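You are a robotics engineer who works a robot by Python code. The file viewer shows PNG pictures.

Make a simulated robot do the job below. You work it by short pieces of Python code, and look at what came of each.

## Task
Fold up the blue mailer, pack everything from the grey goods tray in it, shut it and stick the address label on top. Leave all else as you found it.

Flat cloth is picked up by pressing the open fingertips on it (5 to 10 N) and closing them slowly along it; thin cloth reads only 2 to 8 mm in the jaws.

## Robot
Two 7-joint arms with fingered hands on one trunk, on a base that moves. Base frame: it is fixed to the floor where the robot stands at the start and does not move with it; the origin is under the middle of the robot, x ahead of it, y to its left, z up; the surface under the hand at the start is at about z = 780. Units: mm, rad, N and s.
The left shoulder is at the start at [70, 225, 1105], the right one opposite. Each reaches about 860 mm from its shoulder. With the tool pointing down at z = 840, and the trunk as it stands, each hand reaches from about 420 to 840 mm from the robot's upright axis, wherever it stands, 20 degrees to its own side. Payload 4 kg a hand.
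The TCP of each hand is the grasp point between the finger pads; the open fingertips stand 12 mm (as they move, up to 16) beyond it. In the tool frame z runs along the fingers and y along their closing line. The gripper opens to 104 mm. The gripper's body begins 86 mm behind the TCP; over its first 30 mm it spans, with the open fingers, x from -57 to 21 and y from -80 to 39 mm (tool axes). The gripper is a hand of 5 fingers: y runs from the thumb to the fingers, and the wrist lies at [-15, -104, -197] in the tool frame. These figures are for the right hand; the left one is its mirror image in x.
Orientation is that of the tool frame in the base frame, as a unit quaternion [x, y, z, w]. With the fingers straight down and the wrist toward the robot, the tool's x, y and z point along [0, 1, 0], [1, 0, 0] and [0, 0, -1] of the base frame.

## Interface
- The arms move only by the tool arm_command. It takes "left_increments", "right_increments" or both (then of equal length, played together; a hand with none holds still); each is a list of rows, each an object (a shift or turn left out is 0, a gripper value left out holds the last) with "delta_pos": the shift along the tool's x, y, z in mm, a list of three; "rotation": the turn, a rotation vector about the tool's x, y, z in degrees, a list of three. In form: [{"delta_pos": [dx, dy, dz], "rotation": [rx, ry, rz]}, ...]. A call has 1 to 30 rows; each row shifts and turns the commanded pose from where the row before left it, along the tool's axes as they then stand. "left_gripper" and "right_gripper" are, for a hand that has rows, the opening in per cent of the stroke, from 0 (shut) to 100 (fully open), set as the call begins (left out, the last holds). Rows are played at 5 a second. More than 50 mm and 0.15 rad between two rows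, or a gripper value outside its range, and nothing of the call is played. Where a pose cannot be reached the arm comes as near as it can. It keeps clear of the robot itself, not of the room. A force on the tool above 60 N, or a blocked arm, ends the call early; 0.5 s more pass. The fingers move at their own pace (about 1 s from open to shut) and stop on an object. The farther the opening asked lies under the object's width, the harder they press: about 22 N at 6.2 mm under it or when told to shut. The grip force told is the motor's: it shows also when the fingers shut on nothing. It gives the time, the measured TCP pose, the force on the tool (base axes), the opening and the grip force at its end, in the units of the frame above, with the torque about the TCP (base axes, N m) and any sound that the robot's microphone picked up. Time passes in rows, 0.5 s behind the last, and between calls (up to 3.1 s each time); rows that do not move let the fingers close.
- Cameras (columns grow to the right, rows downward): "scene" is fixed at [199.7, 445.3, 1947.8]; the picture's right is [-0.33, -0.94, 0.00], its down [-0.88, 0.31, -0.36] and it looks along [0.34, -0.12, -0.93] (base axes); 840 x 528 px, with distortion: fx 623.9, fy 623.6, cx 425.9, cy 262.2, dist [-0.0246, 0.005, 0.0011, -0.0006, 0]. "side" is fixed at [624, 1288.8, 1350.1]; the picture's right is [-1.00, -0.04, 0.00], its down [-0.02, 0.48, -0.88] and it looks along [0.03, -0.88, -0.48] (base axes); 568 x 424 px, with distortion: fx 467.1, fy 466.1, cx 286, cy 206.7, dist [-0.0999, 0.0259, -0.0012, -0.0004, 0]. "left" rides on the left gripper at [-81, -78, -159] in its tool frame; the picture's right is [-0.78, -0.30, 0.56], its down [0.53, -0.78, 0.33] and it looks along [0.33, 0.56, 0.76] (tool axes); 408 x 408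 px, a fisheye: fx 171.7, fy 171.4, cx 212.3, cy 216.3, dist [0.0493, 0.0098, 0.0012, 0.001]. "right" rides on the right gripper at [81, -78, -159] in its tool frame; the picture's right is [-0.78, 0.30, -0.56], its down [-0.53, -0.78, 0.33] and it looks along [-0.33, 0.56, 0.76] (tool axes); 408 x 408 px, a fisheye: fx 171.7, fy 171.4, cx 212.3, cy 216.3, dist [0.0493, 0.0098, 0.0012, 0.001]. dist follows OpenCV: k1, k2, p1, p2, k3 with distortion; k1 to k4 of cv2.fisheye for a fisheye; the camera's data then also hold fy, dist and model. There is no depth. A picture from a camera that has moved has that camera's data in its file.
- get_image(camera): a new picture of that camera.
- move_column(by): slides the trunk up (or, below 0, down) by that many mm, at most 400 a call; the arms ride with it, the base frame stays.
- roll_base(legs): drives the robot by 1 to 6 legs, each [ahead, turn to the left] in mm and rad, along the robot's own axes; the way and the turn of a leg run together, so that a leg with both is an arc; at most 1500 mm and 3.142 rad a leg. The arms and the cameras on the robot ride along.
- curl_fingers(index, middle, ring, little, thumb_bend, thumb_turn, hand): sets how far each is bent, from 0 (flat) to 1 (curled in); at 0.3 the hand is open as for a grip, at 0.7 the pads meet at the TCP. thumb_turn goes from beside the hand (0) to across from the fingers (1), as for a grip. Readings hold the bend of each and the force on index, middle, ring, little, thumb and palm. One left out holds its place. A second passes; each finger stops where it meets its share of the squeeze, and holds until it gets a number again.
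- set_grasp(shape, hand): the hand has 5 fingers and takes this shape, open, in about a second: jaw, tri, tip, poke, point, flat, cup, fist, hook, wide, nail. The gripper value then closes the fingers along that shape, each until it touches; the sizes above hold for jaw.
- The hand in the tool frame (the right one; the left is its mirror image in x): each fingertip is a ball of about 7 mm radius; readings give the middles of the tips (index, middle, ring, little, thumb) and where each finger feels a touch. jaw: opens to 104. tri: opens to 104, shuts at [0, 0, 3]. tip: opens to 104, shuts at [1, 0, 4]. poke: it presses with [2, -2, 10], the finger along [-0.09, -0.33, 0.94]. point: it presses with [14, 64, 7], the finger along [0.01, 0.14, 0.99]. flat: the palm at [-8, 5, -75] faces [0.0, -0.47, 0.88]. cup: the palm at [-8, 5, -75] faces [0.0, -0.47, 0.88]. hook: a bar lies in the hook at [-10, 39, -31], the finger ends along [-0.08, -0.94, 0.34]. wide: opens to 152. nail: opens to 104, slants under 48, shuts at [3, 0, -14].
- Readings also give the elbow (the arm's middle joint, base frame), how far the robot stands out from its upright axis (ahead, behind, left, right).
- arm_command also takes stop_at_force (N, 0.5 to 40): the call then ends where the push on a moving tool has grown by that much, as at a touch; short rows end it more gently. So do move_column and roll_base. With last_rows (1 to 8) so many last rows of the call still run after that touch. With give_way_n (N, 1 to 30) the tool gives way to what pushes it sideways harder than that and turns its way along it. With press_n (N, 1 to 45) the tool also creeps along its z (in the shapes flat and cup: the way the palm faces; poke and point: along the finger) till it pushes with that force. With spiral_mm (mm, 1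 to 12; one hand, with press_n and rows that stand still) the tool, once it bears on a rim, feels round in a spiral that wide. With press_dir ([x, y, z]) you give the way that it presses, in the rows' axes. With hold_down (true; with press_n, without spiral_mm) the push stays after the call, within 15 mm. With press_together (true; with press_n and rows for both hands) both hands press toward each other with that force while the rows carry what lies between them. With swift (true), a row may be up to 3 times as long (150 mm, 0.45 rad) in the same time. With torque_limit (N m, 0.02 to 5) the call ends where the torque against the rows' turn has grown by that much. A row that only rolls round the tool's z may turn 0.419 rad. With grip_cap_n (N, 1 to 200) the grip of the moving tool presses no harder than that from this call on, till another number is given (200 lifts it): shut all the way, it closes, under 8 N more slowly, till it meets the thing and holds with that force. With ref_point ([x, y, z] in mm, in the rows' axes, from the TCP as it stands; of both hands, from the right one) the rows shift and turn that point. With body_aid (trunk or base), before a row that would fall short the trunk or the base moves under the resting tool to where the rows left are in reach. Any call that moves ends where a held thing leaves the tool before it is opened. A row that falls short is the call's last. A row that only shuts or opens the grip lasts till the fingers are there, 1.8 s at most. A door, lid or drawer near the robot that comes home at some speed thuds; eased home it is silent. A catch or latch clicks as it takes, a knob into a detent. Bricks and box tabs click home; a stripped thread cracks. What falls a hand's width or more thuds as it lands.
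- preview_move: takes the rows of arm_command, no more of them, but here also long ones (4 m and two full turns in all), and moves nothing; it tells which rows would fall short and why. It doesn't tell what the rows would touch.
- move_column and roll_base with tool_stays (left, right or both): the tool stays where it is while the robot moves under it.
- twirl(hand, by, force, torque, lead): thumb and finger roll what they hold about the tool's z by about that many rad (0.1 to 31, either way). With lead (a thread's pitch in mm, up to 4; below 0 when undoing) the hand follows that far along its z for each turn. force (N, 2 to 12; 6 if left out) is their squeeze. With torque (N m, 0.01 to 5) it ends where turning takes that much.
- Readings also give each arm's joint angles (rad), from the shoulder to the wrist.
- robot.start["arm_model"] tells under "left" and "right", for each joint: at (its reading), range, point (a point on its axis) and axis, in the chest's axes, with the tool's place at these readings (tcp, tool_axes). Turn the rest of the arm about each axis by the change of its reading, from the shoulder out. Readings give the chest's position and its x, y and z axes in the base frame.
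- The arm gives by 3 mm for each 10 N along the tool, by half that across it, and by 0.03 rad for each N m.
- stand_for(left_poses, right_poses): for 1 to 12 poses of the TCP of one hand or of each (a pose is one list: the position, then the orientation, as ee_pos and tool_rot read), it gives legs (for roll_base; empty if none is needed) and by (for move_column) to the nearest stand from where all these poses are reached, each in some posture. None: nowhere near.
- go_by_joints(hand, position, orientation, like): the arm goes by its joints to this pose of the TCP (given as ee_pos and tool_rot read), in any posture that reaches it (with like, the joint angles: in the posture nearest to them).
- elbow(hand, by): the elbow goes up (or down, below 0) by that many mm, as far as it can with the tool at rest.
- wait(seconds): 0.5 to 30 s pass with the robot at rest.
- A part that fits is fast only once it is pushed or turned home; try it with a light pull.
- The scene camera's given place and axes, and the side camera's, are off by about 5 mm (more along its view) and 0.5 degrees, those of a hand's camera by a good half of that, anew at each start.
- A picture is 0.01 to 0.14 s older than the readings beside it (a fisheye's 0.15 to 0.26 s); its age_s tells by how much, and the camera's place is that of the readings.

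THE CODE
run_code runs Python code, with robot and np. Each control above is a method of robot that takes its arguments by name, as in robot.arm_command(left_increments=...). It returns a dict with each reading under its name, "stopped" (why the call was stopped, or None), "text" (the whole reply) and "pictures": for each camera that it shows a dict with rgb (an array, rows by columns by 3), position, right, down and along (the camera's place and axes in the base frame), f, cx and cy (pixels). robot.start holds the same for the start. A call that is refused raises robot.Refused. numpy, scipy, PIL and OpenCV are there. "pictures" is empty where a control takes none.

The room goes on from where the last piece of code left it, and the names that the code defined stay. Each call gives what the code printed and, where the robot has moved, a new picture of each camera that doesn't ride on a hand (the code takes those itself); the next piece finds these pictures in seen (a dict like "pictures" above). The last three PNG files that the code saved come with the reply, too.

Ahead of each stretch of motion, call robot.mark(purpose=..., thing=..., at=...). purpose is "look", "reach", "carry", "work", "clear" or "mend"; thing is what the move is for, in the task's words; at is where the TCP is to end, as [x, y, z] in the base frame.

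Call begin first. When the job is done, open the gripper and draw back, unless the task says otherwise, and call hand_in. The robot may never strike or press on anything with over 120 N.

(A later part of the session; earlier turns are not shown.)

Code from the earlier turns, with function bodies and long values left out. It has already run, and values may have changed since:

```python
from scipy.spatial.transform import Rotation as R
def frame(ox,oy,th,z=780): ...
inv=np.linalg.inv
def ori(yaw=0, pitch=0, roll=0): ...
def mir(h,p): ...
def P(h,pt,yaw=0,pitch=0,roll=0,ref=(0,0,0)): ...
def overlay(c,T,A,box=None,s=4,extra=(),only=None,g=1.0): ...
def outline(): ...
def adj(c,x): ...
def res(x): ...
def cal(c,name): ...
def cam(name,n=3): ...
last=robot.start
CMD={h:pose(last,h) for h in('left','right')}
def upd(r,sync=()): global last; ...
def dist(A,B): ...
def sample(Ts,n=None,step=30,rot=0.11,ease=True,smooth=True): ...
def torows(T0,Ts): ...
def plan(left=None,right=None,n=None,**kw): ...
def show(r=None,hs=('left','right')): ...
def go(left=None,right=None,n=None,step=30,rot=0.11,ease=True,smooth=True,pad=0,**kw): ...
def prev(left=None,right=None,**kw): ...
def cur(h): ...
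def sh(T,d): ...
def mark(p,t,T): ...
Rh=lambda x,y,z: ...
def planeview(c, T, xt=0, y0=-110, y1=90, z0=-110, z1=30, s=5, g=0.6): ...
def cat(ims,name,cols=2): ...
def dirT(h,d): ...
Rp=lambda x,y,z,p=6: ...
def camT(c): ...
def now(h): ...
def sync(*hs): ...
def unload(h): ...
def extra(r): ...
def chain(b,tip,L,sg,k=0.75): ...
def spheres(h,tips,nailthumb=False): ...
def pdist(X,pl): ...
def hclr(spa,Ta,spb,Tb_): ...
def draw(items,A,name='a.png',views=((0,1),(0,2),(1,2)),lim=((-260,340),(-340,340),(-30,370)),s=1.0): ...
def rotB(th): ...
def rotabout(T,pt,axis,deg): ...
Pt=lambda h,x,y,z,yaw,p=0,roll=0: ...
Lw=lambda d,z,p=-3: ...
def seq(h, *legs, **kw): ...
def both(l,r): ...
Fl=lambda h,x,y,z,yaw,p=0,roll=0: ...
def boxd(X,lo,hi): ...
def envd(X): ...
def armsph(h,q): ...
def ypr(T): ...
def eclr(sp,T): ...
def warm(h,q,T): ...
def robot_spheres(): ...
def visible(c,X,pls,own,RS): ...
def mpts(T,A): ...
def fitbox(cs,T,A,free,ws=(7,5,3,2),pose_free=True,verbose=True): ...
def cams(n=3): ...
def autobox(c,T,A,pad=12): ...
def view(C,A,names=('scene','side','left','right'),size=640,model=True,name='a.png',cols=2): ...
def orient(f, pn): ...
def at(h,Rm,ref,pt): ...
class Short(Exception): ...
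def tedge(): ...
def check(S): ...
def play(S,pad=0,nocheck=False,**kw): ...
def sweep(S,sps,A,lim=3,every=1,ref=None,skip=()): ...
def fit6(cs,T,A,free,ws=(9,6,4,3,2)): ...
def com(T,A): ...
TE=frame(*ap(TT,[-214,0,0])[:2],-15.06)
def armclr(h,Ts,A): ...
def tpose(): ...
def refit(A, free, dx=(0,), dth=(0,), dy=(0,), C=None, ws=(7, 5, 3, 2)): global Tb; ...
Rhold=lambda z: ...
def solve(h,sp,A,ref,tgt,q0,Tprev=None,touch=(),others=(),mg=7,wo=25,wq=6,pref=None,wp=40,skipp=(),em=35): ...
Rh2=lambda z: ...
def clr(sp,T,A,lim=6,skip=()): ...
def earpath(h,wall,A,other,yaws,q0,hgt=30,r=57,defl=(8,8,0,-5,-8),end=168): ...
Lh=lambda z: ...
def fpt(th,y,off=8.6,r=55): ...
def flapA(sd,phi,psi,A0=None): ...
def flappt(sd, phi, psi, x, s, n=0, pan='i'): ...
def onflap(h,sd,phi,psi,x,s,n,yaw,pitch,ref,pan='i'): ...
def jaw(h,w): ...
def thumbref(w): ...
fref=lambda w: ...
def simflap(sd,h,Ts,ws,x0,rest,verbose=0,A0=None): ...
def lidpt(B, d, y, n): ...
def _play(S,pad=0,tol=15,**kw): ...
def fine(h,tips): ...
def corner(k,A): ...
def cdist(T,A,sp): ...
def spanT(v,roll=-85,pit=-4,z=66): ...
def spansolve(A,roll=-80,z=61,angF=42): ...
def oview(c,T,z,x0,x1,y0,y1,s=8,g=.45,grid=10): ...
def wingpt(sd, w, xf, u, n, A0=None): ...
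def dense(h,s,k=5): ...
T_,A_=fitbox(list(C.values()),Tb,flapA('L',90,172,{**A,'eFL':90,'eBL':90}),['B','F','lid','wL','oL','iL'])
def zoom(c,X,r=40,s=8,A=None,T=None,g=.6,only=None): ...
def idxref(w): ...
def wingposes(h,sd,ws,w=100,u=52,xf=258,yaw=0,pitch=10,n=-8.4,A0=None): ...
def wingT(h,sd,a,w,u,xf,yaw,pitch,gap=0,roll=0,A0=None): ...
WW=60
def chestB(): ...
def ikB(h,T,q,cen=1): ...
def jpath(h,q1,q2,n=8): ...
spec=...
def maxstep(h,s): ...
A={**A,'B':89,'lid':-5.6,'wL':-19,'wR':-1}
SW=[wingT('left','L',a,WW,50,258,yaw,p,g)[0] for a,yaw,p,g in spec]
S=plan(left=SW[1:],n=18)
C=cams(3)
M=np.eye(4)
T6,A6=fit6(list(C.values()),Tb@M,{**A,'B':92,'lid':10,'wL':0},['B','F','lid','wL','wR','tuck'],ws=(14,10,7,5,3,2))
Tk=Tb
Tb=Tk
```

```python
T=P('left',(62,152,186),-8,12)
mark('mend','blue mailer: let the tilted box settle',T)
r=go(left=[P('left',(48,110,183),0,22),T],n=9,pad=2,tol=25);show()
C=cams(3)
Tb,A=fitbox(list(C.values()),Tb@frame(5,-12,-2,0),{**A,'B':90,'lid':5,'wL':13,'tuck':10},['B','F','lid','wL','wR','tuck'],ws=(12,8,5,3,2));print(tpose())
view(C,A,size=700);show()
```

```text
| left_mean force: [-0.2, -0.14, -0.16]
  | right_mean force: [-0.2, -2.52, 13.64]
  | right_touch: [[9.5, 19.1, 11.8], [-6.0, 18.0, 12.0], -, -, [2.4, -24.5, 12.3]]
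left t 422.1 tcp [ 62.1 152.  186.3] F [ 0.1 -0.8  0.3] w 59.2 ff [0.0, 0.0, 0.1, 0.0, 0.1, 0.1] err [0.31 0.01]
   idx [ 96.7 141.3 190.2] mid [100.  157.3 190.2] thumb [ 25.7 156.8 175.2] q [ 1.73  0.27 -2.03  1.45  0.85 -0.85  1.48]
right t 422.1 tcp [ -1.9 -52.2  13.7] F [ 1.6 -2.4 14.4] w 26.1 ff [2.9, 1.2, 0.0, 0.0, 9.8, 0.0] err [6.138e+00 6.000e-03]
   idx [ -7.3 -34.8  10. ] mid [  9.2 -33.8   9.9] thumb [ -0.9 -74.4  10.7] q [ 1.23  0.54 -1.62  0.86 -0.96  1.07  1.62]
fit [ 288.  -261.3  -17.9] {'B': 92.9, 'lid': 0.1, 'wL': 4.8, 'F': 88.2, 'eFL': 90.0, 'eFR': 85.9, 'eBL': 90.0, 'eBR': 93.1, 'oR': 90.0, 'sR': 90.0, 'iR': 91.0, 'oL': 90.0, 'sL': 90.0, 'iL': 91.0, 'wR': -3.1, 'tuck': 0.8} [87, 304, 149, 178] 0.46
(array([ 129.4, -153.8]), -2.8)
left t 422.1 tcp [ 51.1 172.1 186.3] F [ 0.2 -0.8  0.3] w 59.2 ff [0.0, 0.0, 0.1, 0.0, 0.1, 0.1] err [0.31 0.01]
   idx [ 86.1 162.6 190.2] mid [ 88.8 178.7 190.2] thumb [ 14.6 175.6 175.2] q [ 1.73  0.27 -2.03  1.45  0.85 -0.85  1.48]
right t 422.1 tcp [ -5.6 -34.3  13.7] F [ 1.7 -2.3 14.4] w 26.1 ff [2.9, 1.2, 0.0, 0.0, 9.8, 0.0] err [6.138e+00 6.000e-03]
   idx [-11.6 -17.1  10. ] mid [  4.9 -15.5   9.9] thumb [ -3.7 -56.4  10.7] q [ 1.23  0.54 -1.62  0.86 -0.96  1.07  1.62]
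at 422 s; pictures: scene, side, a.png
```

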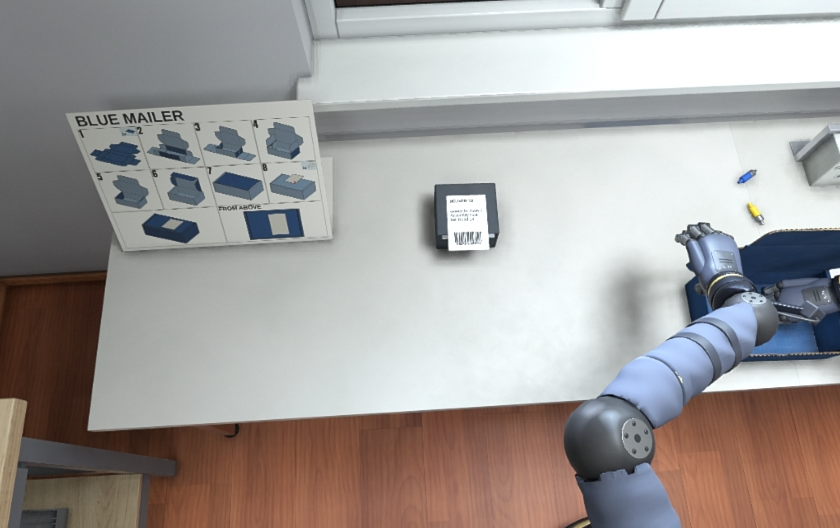

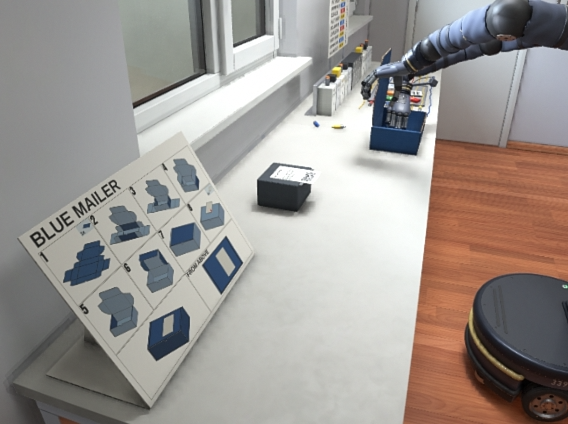

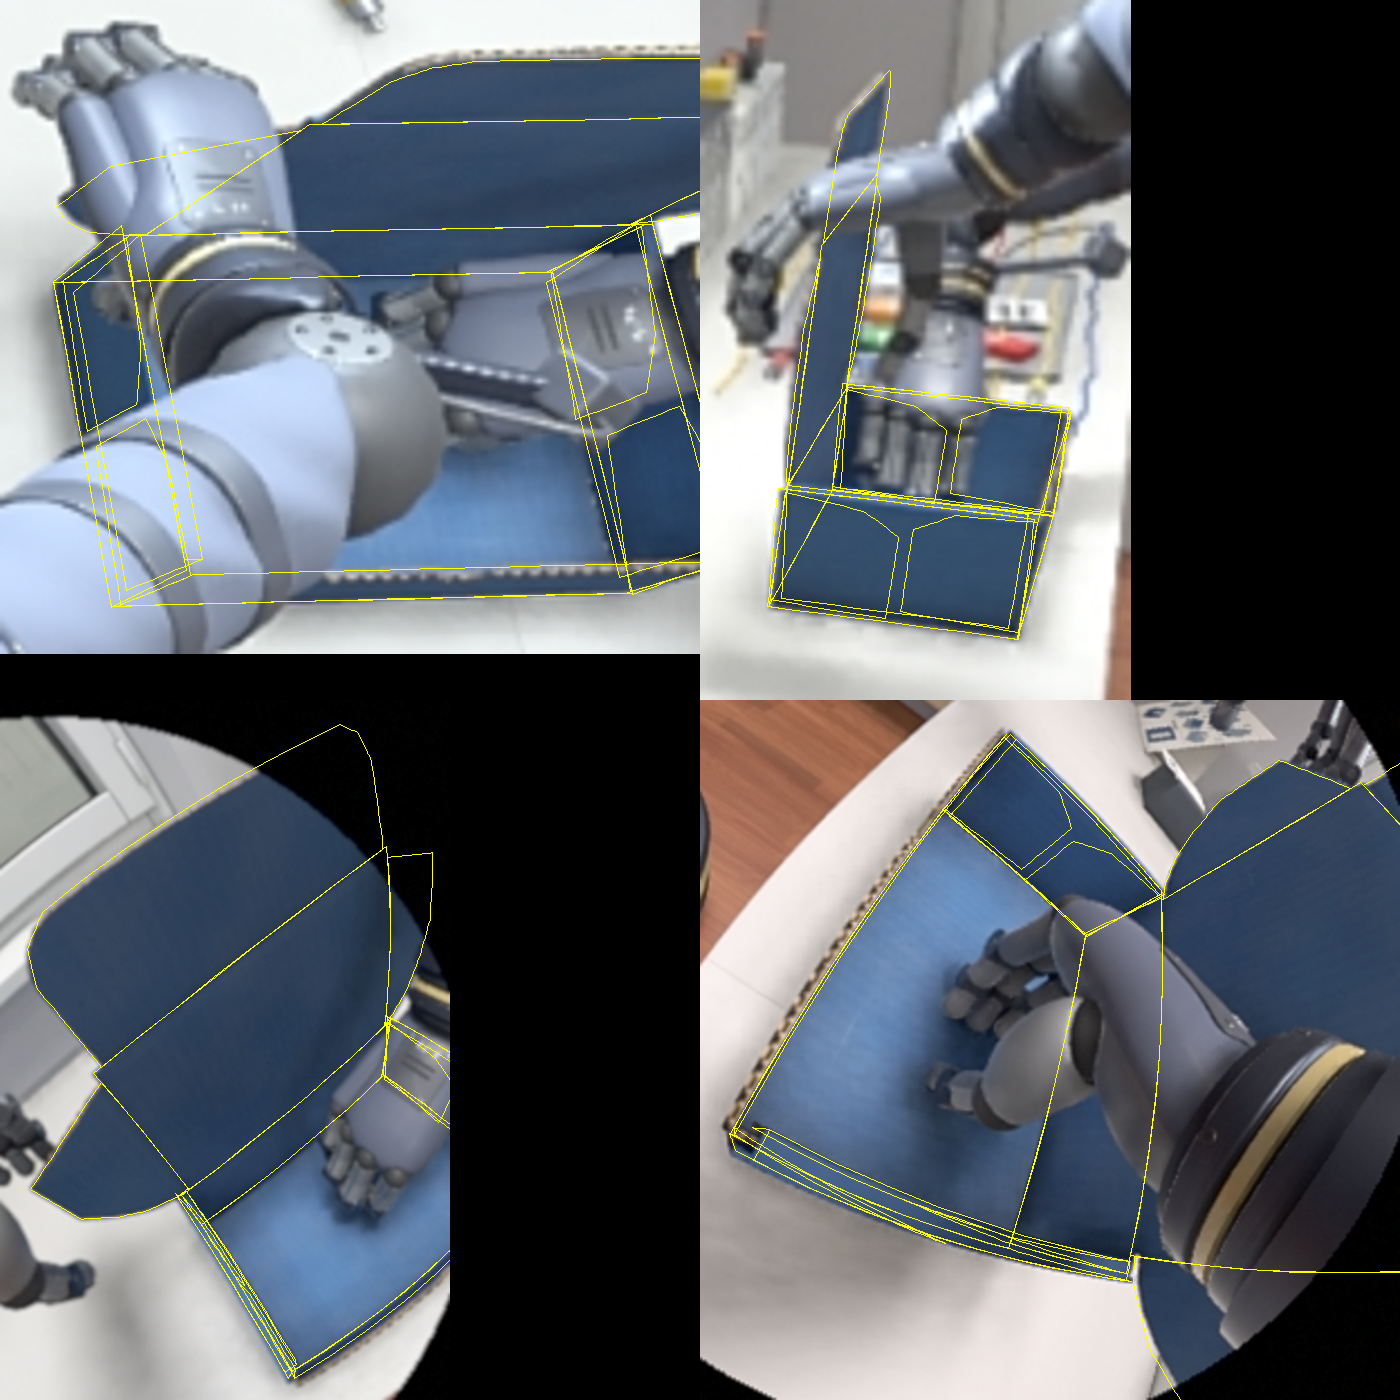

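```python
A={**A,'B':91,'lid':2.0,'tuck':0.5,'wR':-2}
def wingpinch(h,sd,w,yaw,u=35,xf=262,tilt=10,A0=None,n=0):
    A0=A0 or A;sg=1 if sd=='L' else -1
    lam=A0['B']+A0['lid']-90
    T=np.eye(4);T[:3,:3]=R.from_euler('y',-lam,degrees=True).as_matrix()@ori(yaw*sg,0,-tilt*sg)
    T[:3,3]=wingpt(sd,w,xf,u,n,A0)-T[:3,:3]@mir(h,(2,-1,3.5));return T
spec2=[(5,5),(25,33),(50,52),(80,60),(105,66),(130,72)]
q=np.array(last['left_joint angles']);WP=[]
for w,yaw in spec2:
    T=wingpinch('left','L',w,yaw);WP.append(T);q=warm('left',q,T)
    lead=max(w-yaw,0);wj=max((17+6*np.sin(np.radians(lead)))/np.cos(np.radians(lead))-15.4,2)
    print(w,yaw,T[:3,3].round(),round(wj),clr(jaw('left',wj),T,{**A,'wL':w},10),q.round(2),hclr(jaw('left',wj),Tb@T,jaw('right',25),CMD['right']))
print(check(plan(left=WP,n=20)))
```

```text
5 5 [ 68. 148. 189.] 2 {'idx3/wL': 0.3, 'mid3/wL': 0.3, 'ring3/wL': 2.3, 'th2/wL': 4.5, 'th3/wL': 0.3} [ 1.69  0.18 -1.96  1.22  1.15 -0.86  1.42] (155, 'th3', 'palm')
25 33 [ 55. 145. 188.] 2 {'idx3/wL': 0.8, 'mid3/wL': -1.5, 'ring3/wL': -1.8, 'lit3/wL': 7.9, 'th2/wL': 5.0, 'th3/wL': 0.4} [ 1.7   0.05 -1.97  1.2   1.09 -1.2   1.93] (146, 'th3', 'palm')
50 52 [ 42. 135. 187.] 2 {'idx3/wL': 0.4, 'mid3/wL': -0.1, 'ring3/wL': 1.3, 'lit3/wL': 9.4, 'th2/wL': 4.7, 'th3/wL': 0.3} [ 1.68 -0.07 -1.95  1.07  1.15 -1.43  2.17] (134, 'th3', 'palm')
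80 60 [ 34. 119. 187.] 5 {'idx2/wL': 9.9, 'idx3/wL': -0.3, 'mid3/wL': 5.5, 'th2/wL': 4.2, 'th3/wL': 0.6} [ 1.66 -0.17 -1.94  0.96  1.18 -1.52  2.25] (118, 'th3', 'palm')
105 66 [ 35. 103. 187.] 11 {'idx2/wL': 8.3, 'idx3/wL': -0.5, 'mid3/wL': 10.0, 'th2/wL': 3.5, 'th3/wL': 1.1} [ 1.63 -0.27 -1.93  0.79  1.21 -1.57  2.27] (103, 'th3', 'palm')
130 72 [ 41.  90. 187.] 26 {'idx2/lid': 7.3, 'idx3/lid': 7.3, 'idx2/wL': 5.6, 'idx3/wL': -0.8, 'th2/wL': 2.8, 'th3/wL': 1.4} [ 1.47 -0.4  -1.57  0.49  0.82 -1.68  2.16] (88, 'th3', 'palm')
(True, 'every row is in reach')
at 422 s; pictures: scene, side
```

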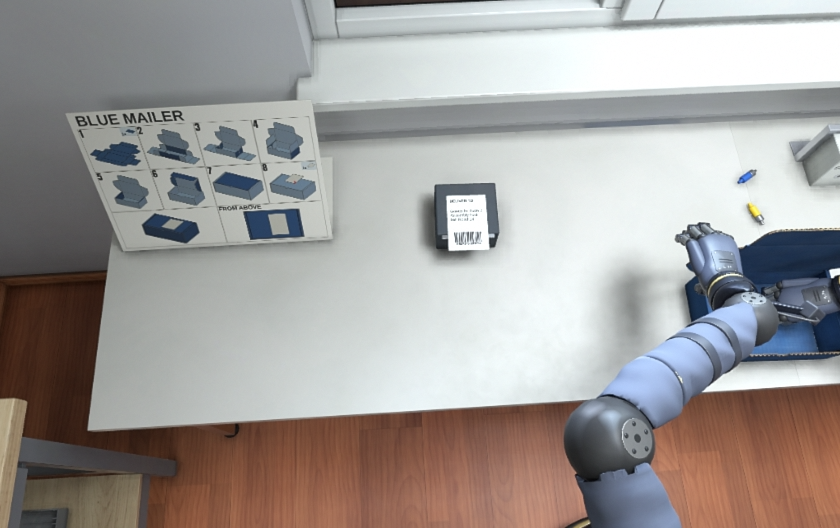

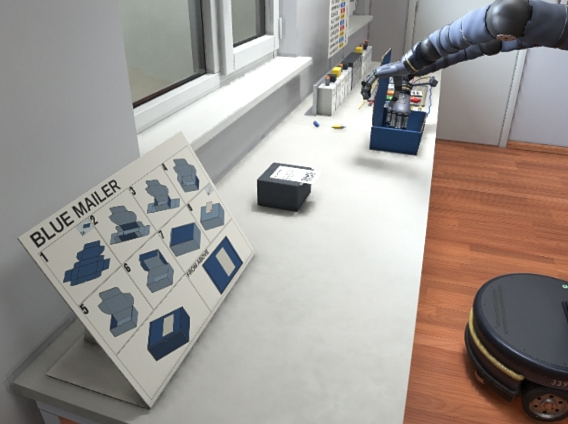

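```python
Tg=wingpinch('left','L',5,5,tilt=14)
mark('reach','blue mailer: left wing of the lid',Tg)
r=go(left=[Tg],n=4,pad=3,left_gripper=0,grip_cap_n=14);show(hs=['left'])
WP=[wingpinch('left','L',w,yaw,tilt=14) for w,yaw in((25,31),(52,50))]
mark('work','blue mailer: crease left wing of the lid',WP[-1])
r=go(left=WP,n=10,pad=1,stop_at_force=10);show()
C=cams(3)
T_,A_=fitbox(list(C.values()),Tb,{**A,'wL':45},['B','F','lid','wL','wR'],ws=(9,6,4,3,2));print(tpose())
view(C,A_,size=700)
```

```text
| left_mean force: [-0.26, 0.17, 0.18]
  | right_mean force: [0.03, -2.91, 13.75]
  | right_touch: [[10.1, 17.8, 12.1], [-7.0, 17.3, 11.2], -, -, [3.6, -25.5, 11.9]]
left t 423.9 tcp [ 67.7 148.2 189.1] F [ 0.3 -0.3  0.1] w 14.9 ff [0.1, 0.1, 0.1, 0.0, 0.1, 0.0] err [0.688 0.009]
   idx [ 82.5 143.  188. ] mid [ 78.7 159.1 182.9] thumb [ 51.4 146.1 185.6] q [ 1.67  0.23 -1.93  1.26  1.11 -0.8   1.45]
  | left_touch: [[-6.4, 1.3, 2.8], [11.4, -0.2, 4.0], [26.5, -1.1, -0.1], -, [-0.1, -3.5, 2.3]]
  | right_touch: [[10.3, 18.1, 11.7], [-7.1, 17.1, 11.4], -, -, [3.0, -24.9, 12.5]]
left t 427.4 tcp [ 42.8 133.9 188.7] F [-0.6  1.3  0.2] w 0.0 ff [5.6, 6.0, 1.9, 0.1, 12.3, 0.1] err [2.259 0.006]
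   idx [ 50.8 134.3 187.8] mid [ 39.2 143.9 182.2] thumb [ 37.8 127.6 185.6] q [ 1.67 -0.01 -1.92  1.18  1.06 -1.39  2.23]
right t 427.4 tcp [ -5.7 -33.8  13.7] F [-0.7 -3.2 13.7] w 26.1 ff [3.5, 1.8, 0.1, 0.0, 8.9, 0.0] err [6.114e+00 5.000e-03]
   idx [-11.8 -16.6   9.9] mid [  4.7 -15.    9.9] thumb [ -3.8 -55.9  10.8] q [ 1.22  0.53 -1.62  0.85 -0.96  1.07  1.62]
fit [ 287.7 -260.1  -17.8] {'B': 92.8, 'lid': -1.1, 'wL': 53.0, 'F': 88.4, 'eFL': 90.0, 'eFR': 85.9, 'eBL': 90.0, 'eBR': 93.1, 'oR': 90.0, 'sR': 90.0, 'iR': 91.0, 'oL': 90.0, 'sL': 90.0, 'iL': 91.0, 'wR': -2.0, 'tuck': 0.5} [74, 226, 176, 198] 0.41
(array([ 129.4, -153.8]), -2.8)
at 427 s; pictures: scene, side, a.png
```

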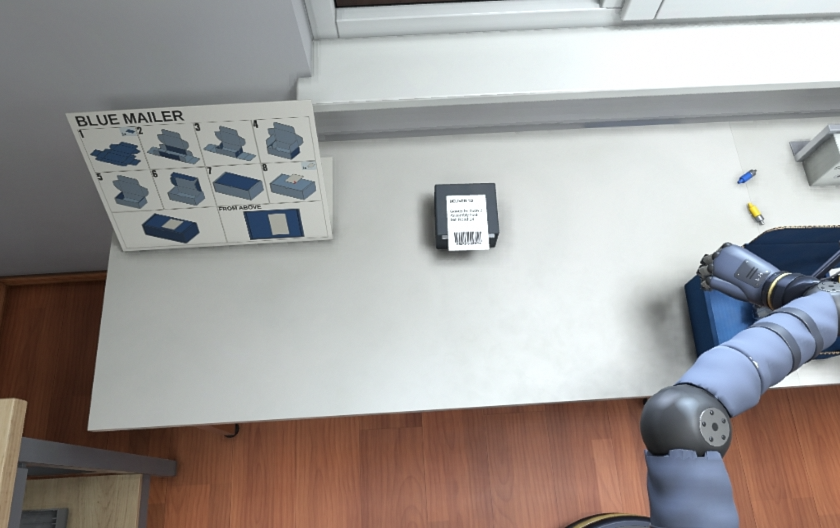

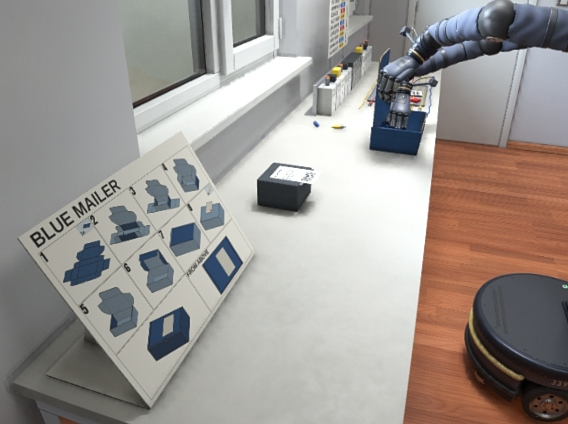

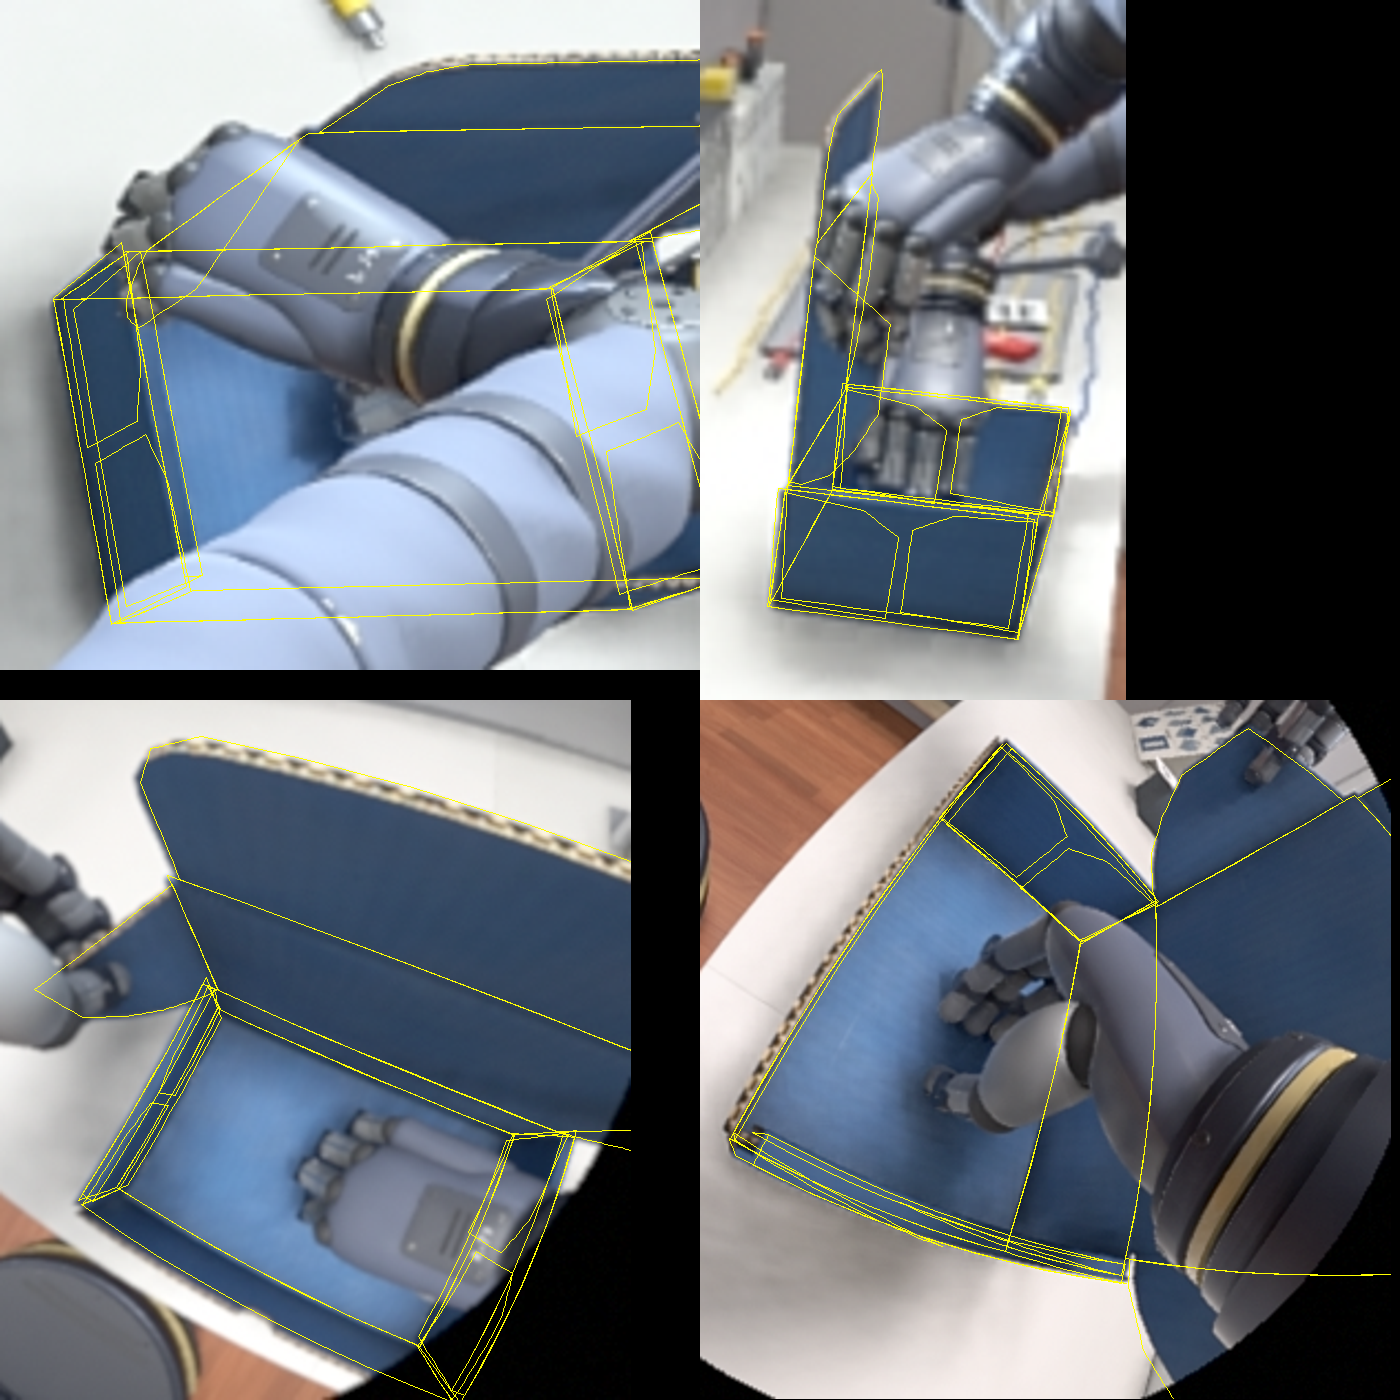

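```python
WP=[wingpinch('left','L',w,yaw,tilt=t) for w,yaw,t in((80,58,16),(105,63,18),(130,68,20))]
q=np.array(last['left_joint angles'])
for (w,yaw),T in zip(((80,58),(105,63),(130,68)),WP):
    q=warm('left',q,T);lead=w-yaw;wj=max((17+6*np.sin(np.radians(lead)))/np.cos(np.radians(lead))-15.4,2)
    print(w,round(wj),clr(jaw('left',wj),T,{**A,'wL':w},10),q.round(2))
mark('work','blue mailer: crease left wing of the lid',WP[-1])
r=go(left=WP,n=10,pad=2,stop_at_force=7,left_gripper=0,grip_cap_n=5);show()
C=cams(3)
T_,A_=fitbox(list(C.values()),Tb,{**A,'wL':122},['B','F','lid','wL','wR'],ws=(9,6,4,3,2));print(tpose())
view(C,A_,size=700)
```

```text
80 5 {'idx3/wL': -0.3, 'mid3/wL': 5.8, 'th2/wL': 3.2, 'th3/wL': 0.7} [ 1.65 -0.08 -1.91  1.13  1.07 -1.48  2.38]
105 13 {'idx2/wL': 9.5, 'idx3/wL': -0.5, 'th2/wL': 1.5, 'th3/wL': 1.2} [ 1.63 -0.15 -1.91  1.05  1.07 -1.52  2.45]
130 32 {'idx2/lid': 8.2, 'idx3/lid': 5.9, 'idx2/wL': 7.4, 'idx3/wL': -0.7, 'th2/wL': -0.1, 'th3/wL': -1.1} [ 1.61 -0.23 -1.9   0.92  1.07 -1.54  2.49]
  | left_mean force: [2.05, 5.26, 0.43]
  | left_touch: [[-8.6, 8.5, 6.4], [7.8, -2.6, 4.8], -, -, [1.2, -2.2, 1.9]]
  | right_mean force: [0.76, -3.85, 14.08]
  | right_touch: [[9.3, 19.2, 12.4], [-5.7, 16.5, 12.6], -, -, [1.2, -28.5, 12.9]]
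left t 430.6 tcp [ 41.9  92.5 186.9] F [1.1 5.2 0.5] w 0.0 ff [9.4, 0.5, 0.0, 0.0, 4.6, 0.0] err [2.51  0.006]
   idx [ 54.7 100.9 183.3] mid [ 35.1  98.9 179.1] thumb [ 42.1  85.2 185.3] q [ 1.5  -0.21 -1.69  0.91  0.84 -1.64  2.42]
right t 430.6 tcp [ -5.2 -34.3  13.7] F [ 1.7 -3.6 13.8] w 28.0 ff [4.0, 0.5, 0.1, 0.0, 9.2, 0.0] err [6.212e+00 2.000e-03]
   idx [-12.1 -15.5   9.9] mid [  5.2 -15.5   9.8] thumb [ -1.8 -58.9  11.3] q [ 1.22  0.53 -1.62  0.85 -0.96  1.07  1.62]
fit [ 291.2 -265.5  -21. ] {'B': 91.3, 'lid': 1.6, 'wL': 108.6, 'F': 88.4, 'eFL': 90.0, 'eFR': 85.9, 'eBL': 90.0, 'eBR': 93.1, 'oR': 90.0, 'sR': 90.0, 'iR': 91.0, 'oL': 90.0, 'sL': 90.0, 'iL': 91.0, 'wR': -8.4, 'tuck': 0.5} [140, 269, 179, 193] 0.29
(array([ 129.4, -153.8]), -2.8)
at 431 s; pictures: scene, side, a.png
```

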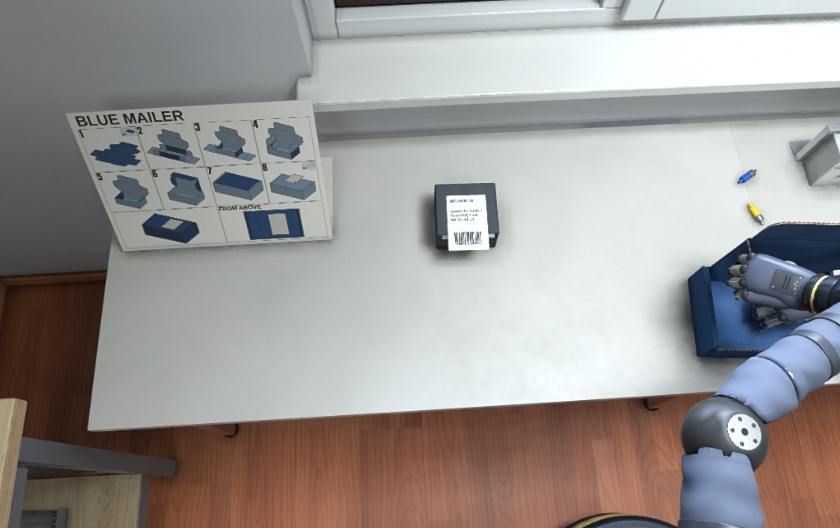

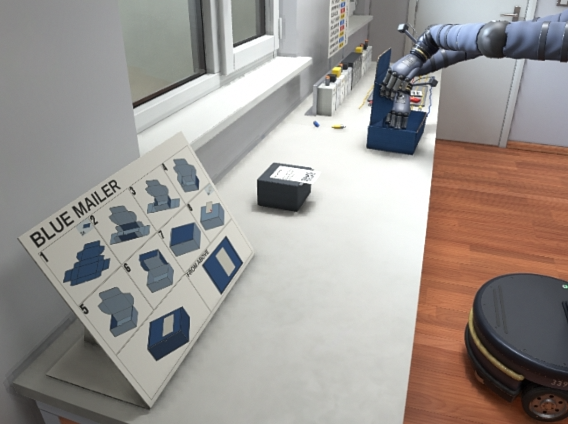

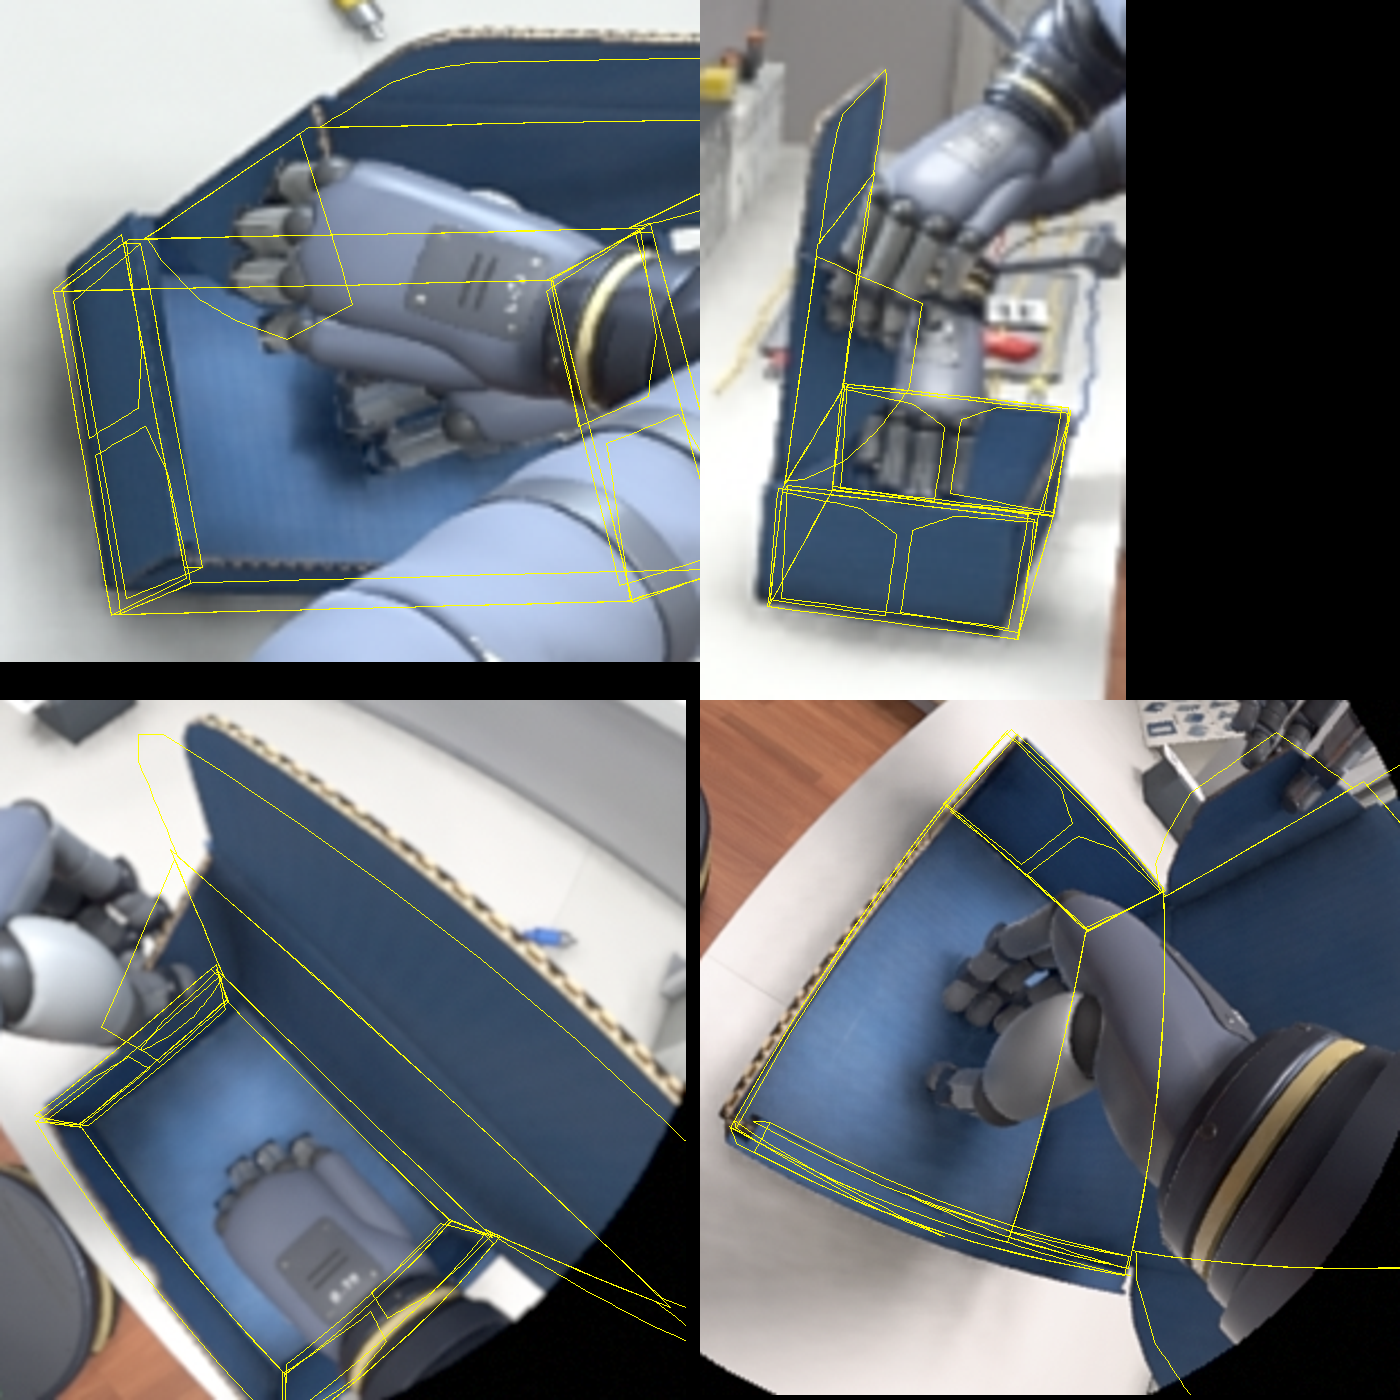

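```python
Tb,A=T_,{**A_,'wR':-2};print(tpose())
tb=lambda T:inv(Tb)@TE@T
def base(r=None):
    x,y,th=(r or last)['robot x, y, heading'];return inv(TE)@frame(x,y,np.degrees(th))
def drive(B,legs,n=10):
    out=[]
    for a,t in legs:
        for k in range(n):
            B=B@frame(0,0,np.degrees(t)/n/2,0)@frame(a/n,0,np.degrees(t)/n/2,0);out.append(B)
    return out
Lrel=[wingpinch('left','L',80,55,tilt=16),sh(wingpinch('left','L',55,42,u=42,tilt=12),(-3,0,22)),P('left',(10,160,235),28,4,-6)]
Lpark=tb(P('left',(-150,320,190),15,5))
RP=[P('right',(-10,-48,112),88,6),P('right',(-30,-110,160),80,24,-6),P('right',(-52,-180,190),65,40,-10),P('right',(-72,-250,205),48,46,-9),P('right',(-90,-315,210),30,42,-5),P('right',(-105,-370,208),10,28),tb(P('right',(-40,-560,200),-12,10))]
sL=seq('left',(Lrel,9));sL2=sample([sL[-1],Tb@P('left',(-90,260,230),20,5),Tb@Lpark],16)
sR=seq('right',(RP,28),ease=True);print(maxstep('right',sR),maxstep('left',sL+sL2))
for i,T in enumerate(sL):print(clr(jaw('left',40),inv(Tb)@T,{**A,'wL':max(48,105-12*i)},8))
print([clr(jaw('right',26),inv(Tb)@T,{**A,'wL':48},10) for T in sR[2:14]])
print(check({'left':sL+sL2}),check({'right':sR}))
B0=base();legs=[[60,-1.3],[205,0],[60,1.3]]
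Bs=drive(B0,legs);print(Bs[-1][:2,3].round(),np.degrees(np.arctan2(Bs[-1][1,0],Bs[-1][0,0])))
for B in Bs[::2]:
    M=inv(Tb)@TE@B@inv(B0)@inv(TE)@Tb
    print(B[:2,3].round(),[((inv(TE)@Tb@M@T)[:3,3].round().tolist(),clr(jaw(hh,90),M@T,{**A,'wL':48},60)) for hh,T in(('left',Lpark),('right',RP[-1]))])
```

```text
(array([ 133.6, -157. ]), -6.0)
[36.453  0.141] [42.956  0.137]
{'idx3/wL': 7.5}
{'idx3/wL': 7.6}
{}
{}
{}
{}
{}
{}
{}
[{}, {}, {}, {}, {}, {}, {}, {}, {}, {}, {}, {}]
(False, 'left hand would fall short: row 20, 21, 22, 23, 24, 25 (row 20: joint 4 at its end (1 is at the shoulder); short by 10.0 mm and 0.0 rad; the last pose is in reach with the trunk moved by 150.0 mm; with body_aid the robot looks for a place from which the rows are in reach)') (True, 'every row is in reach')
[-344. -257.] 0.0485057675724608
[-482.    8.] [([-106.0, 273.0, 190.0], {}), ([-111.0, -614.0, 200.0], {})]
[-470.    5.] [([-39.0, 165.0, 190.0], {}), ([-272.0, -691.0, 200.0], {})]
[-460.   -1.] [([-2.0, 43.0, 190.0], {}), ([-447.0, -724.0, 200.0], {})]
[-451.   -9.] [([2.0, -85.0, 190.0], {}), ([-625.0, -712.0, 200.0], {})]
[-445.  -20.] [([-27.0, -209.0, 190.0], {}), ([-794.0, -654.0, 200.0], {})]
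[-438.  -45.] [([-47.0, -287.0, 190.0], {}), ([-866.0, -628.0, 200.0], {})]
[-427.  -85.] [([-36.0, -327.0, 190.0], {}), ([-855.0, -668.0, 200.0], {})]
[-416. -124.] [([-25.0, -366.0, 190.0], {}), ([-844.0, -707.0, 200.0], {})]
[-405. -164.] [([-14.0, -406.0, 190.0], {}), ([-833.0, -747.0, 200.0], {})]
[-394. -203.] [([-3.0, -445.0, 190.0], {}), ([-822.0, -786.0, 200.0], {})]
[-386. -228.] [([32.0, -418.0, 190.0], {}), ([-735.0, -862.0, 200.0], {})]
[-380. -239.] [([73.0, -314.0, 190.0], {'lit2/lid': 56.1, 'lit3/lid': 54.1, 'lit2/tuck': 58.8, 'lit3/tuck': 58.9, 'mid2/wR': 51.7, 'mid3/wR': 52.2, 'ring1/wR': 55.2, 'ring2/wR': 43.9, 'ring3/wR': 44.4, 'lit2/wR': 48.3, 'lit3/wR': 38.3}), ([-554.0, -941.0, 200.0], {})]
[-372. -247.] [([86.0, -204.0, 190.0], {'idx2/lid': 56.3, 'idx3/lid': 56.2, 'mid1/lid': 44.6, 'mid2/lid': 42.8, 'mid3/lid': 43.3, 'ring1/lid': 44.1, 'ring2/lid': 40.0, 'ring3/lid': 40.5, 'lit1/lid': 59.4, 'lit2/lid': 48.7, 'lit3/lid': 40.3, 'idx2/tuck': 58.2, 'idx3/tuck': 58.7, 'mid1/tuck': 43.4, 'mid2/tuck': 43.6, 'mid3/tuck': 46.0, 'ring1/tuck': 42.9, 'ring2/tuck': 41.6, 'ring3/tuck': 42.7, 'lit1/tuck': 57.1, 'lit2/tuck': 48.7, 'lit3/tuck': 43.9}), ([-359.0, -971.0, 200.0], {})]
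[-361. -253.] [([70.0, -93.0, 190.0], {'lit3/wL': 58.3}), ([-163.0, -949.0, 200.0], {})]
[-350. -256.] [([26.0, 9.0, 190.0], {}), ([21.0, -878.0, 200.0], {})]
at 431 s; pictures: scene, side
```

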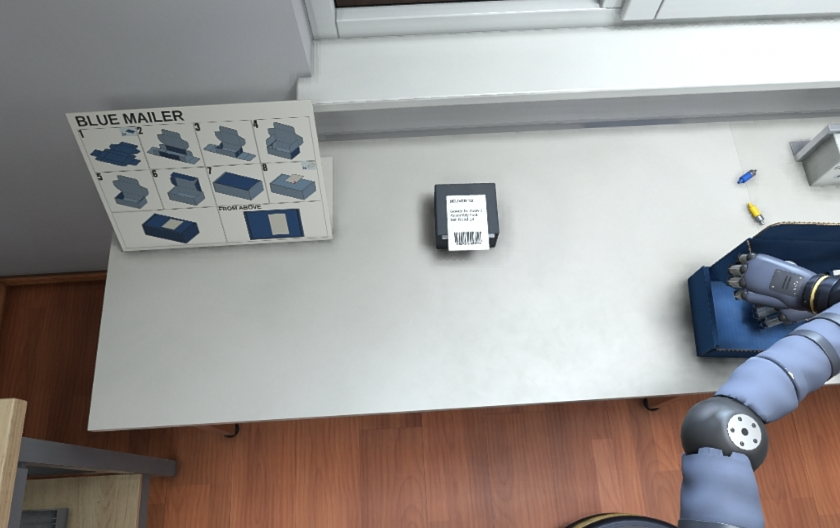

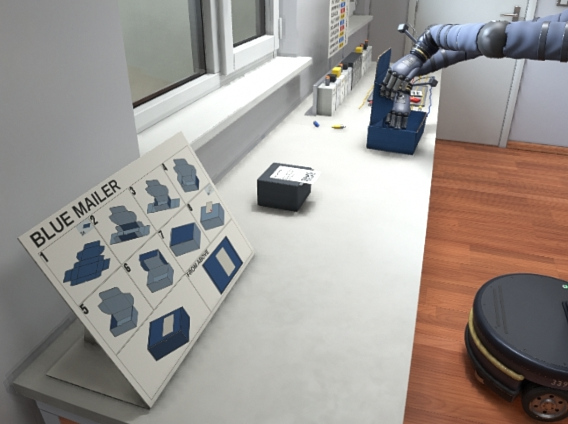

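```python
Lpark=tb(P('left',(-125,320,150),12,-18))
sL=seq('left',(Lrel,9));sL2=sample([sL[-1],Tb@P('left',(-90,250,215),20,-5),Tb@Lpark],18)
ok=check({'left':sL+sL2});print(ok,maxstep('left',sL+sL2))
legs=[[15,-1.32],[278,0],[15,1.32]]
Bs=drive(B0,legs);print(Bs[-1][:2,3].round())
m=[]
for B in Bs:
    M=inv(Tb)@TE@B@inv(B0)@inv(TE)@Tb
    c=clr(jaw('left',40),M@Lpark,{**A,'wL':48},100);m.append(min(c.values()) if c else 100)
print(m)
if ok[0]:
    mark('clear','blue mailer: left wing',Lrel[-1])
    r=play({'left':sL},left_gripper=40/1.04,grip_cap_n=200);show()
    C=cams(2)
    Tb0=Tb.copy();Tb,A=fitbox(list(C.values()),Tb,{**A,'wL':50},['B','F','lid','wL','wR'],ws=(9,6,4,3,2));print(tpose())
    view(C,A,size=700)
```

```text
(True, 'every row is in reach') [37.298  0.137]
[-396. -278.]
[100, 100, 100, 100, 78.9, 61.4, 61.8, 66.7, 77.9, 98.0, 100, 100, 100, 100, 100, 100, 100, 100, 100, 100, 100, 100, 59.9, 43.6, 44.5, 58.4, 54.8, 51.3, 63.8, 100]
  | right_touch: [[8.8, 16.0, 11.4], [-7.9, 16.0, 11.1], -, -, [3.8, -18.7, 11.3]]
left t 432.9 tcp [  9.5 159.4 233.9] F [-0.6  0.1  0.6] w 38.6 ff [0.0, 0.0, 0.0, 0.1, 0.0, 0.0] err [1.341 0.006]
   idx [ 36.6 166.6 232.2] mid [ 28.4 181.8 230.1] thumb [-14.9 145.2 228.8] q [ 1.6   0.18 -1.62  1.4   0.89 -1.47  1.68]
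right t 432.9 tcp [-10.  -28.8  13.7] F [ 1.6  1.4 12.4] w 25.7 ff [4.5, 1.9, 0.0, 0.0, 5.2, 0.0] err [6.67  0.013]
   idx [-17.1 -12.9  10.8] mid [-0.6 -9.6 11.2] thumb [ -8.5 -43.4  13.3] q [ 1.22  0.53 -1.62  0.86 -0.95  1.07  1.62]
fit [ 290.1 -267.   -21.4] {'B': 90.9, 'lid': 0.4, 'wL': 55.3, 'F': 88.8, 'eFL': 90.0, 'eFR': 85.9, 'eBL': 90.0, 'eBR': 93.1, 'oR': 90.0, 'sR': 90.0, 'iR': 91.0, 'oL': 90.0, 'sL': 90.0, 'iL': 91.0, 'wR': -2.2, 'tuck': 0.5} [71, 244, 195, 193] 0.27
(array([ 132.9, -158.7]), -6.3)
at 433 s; pictures: scene, side, a.png
```

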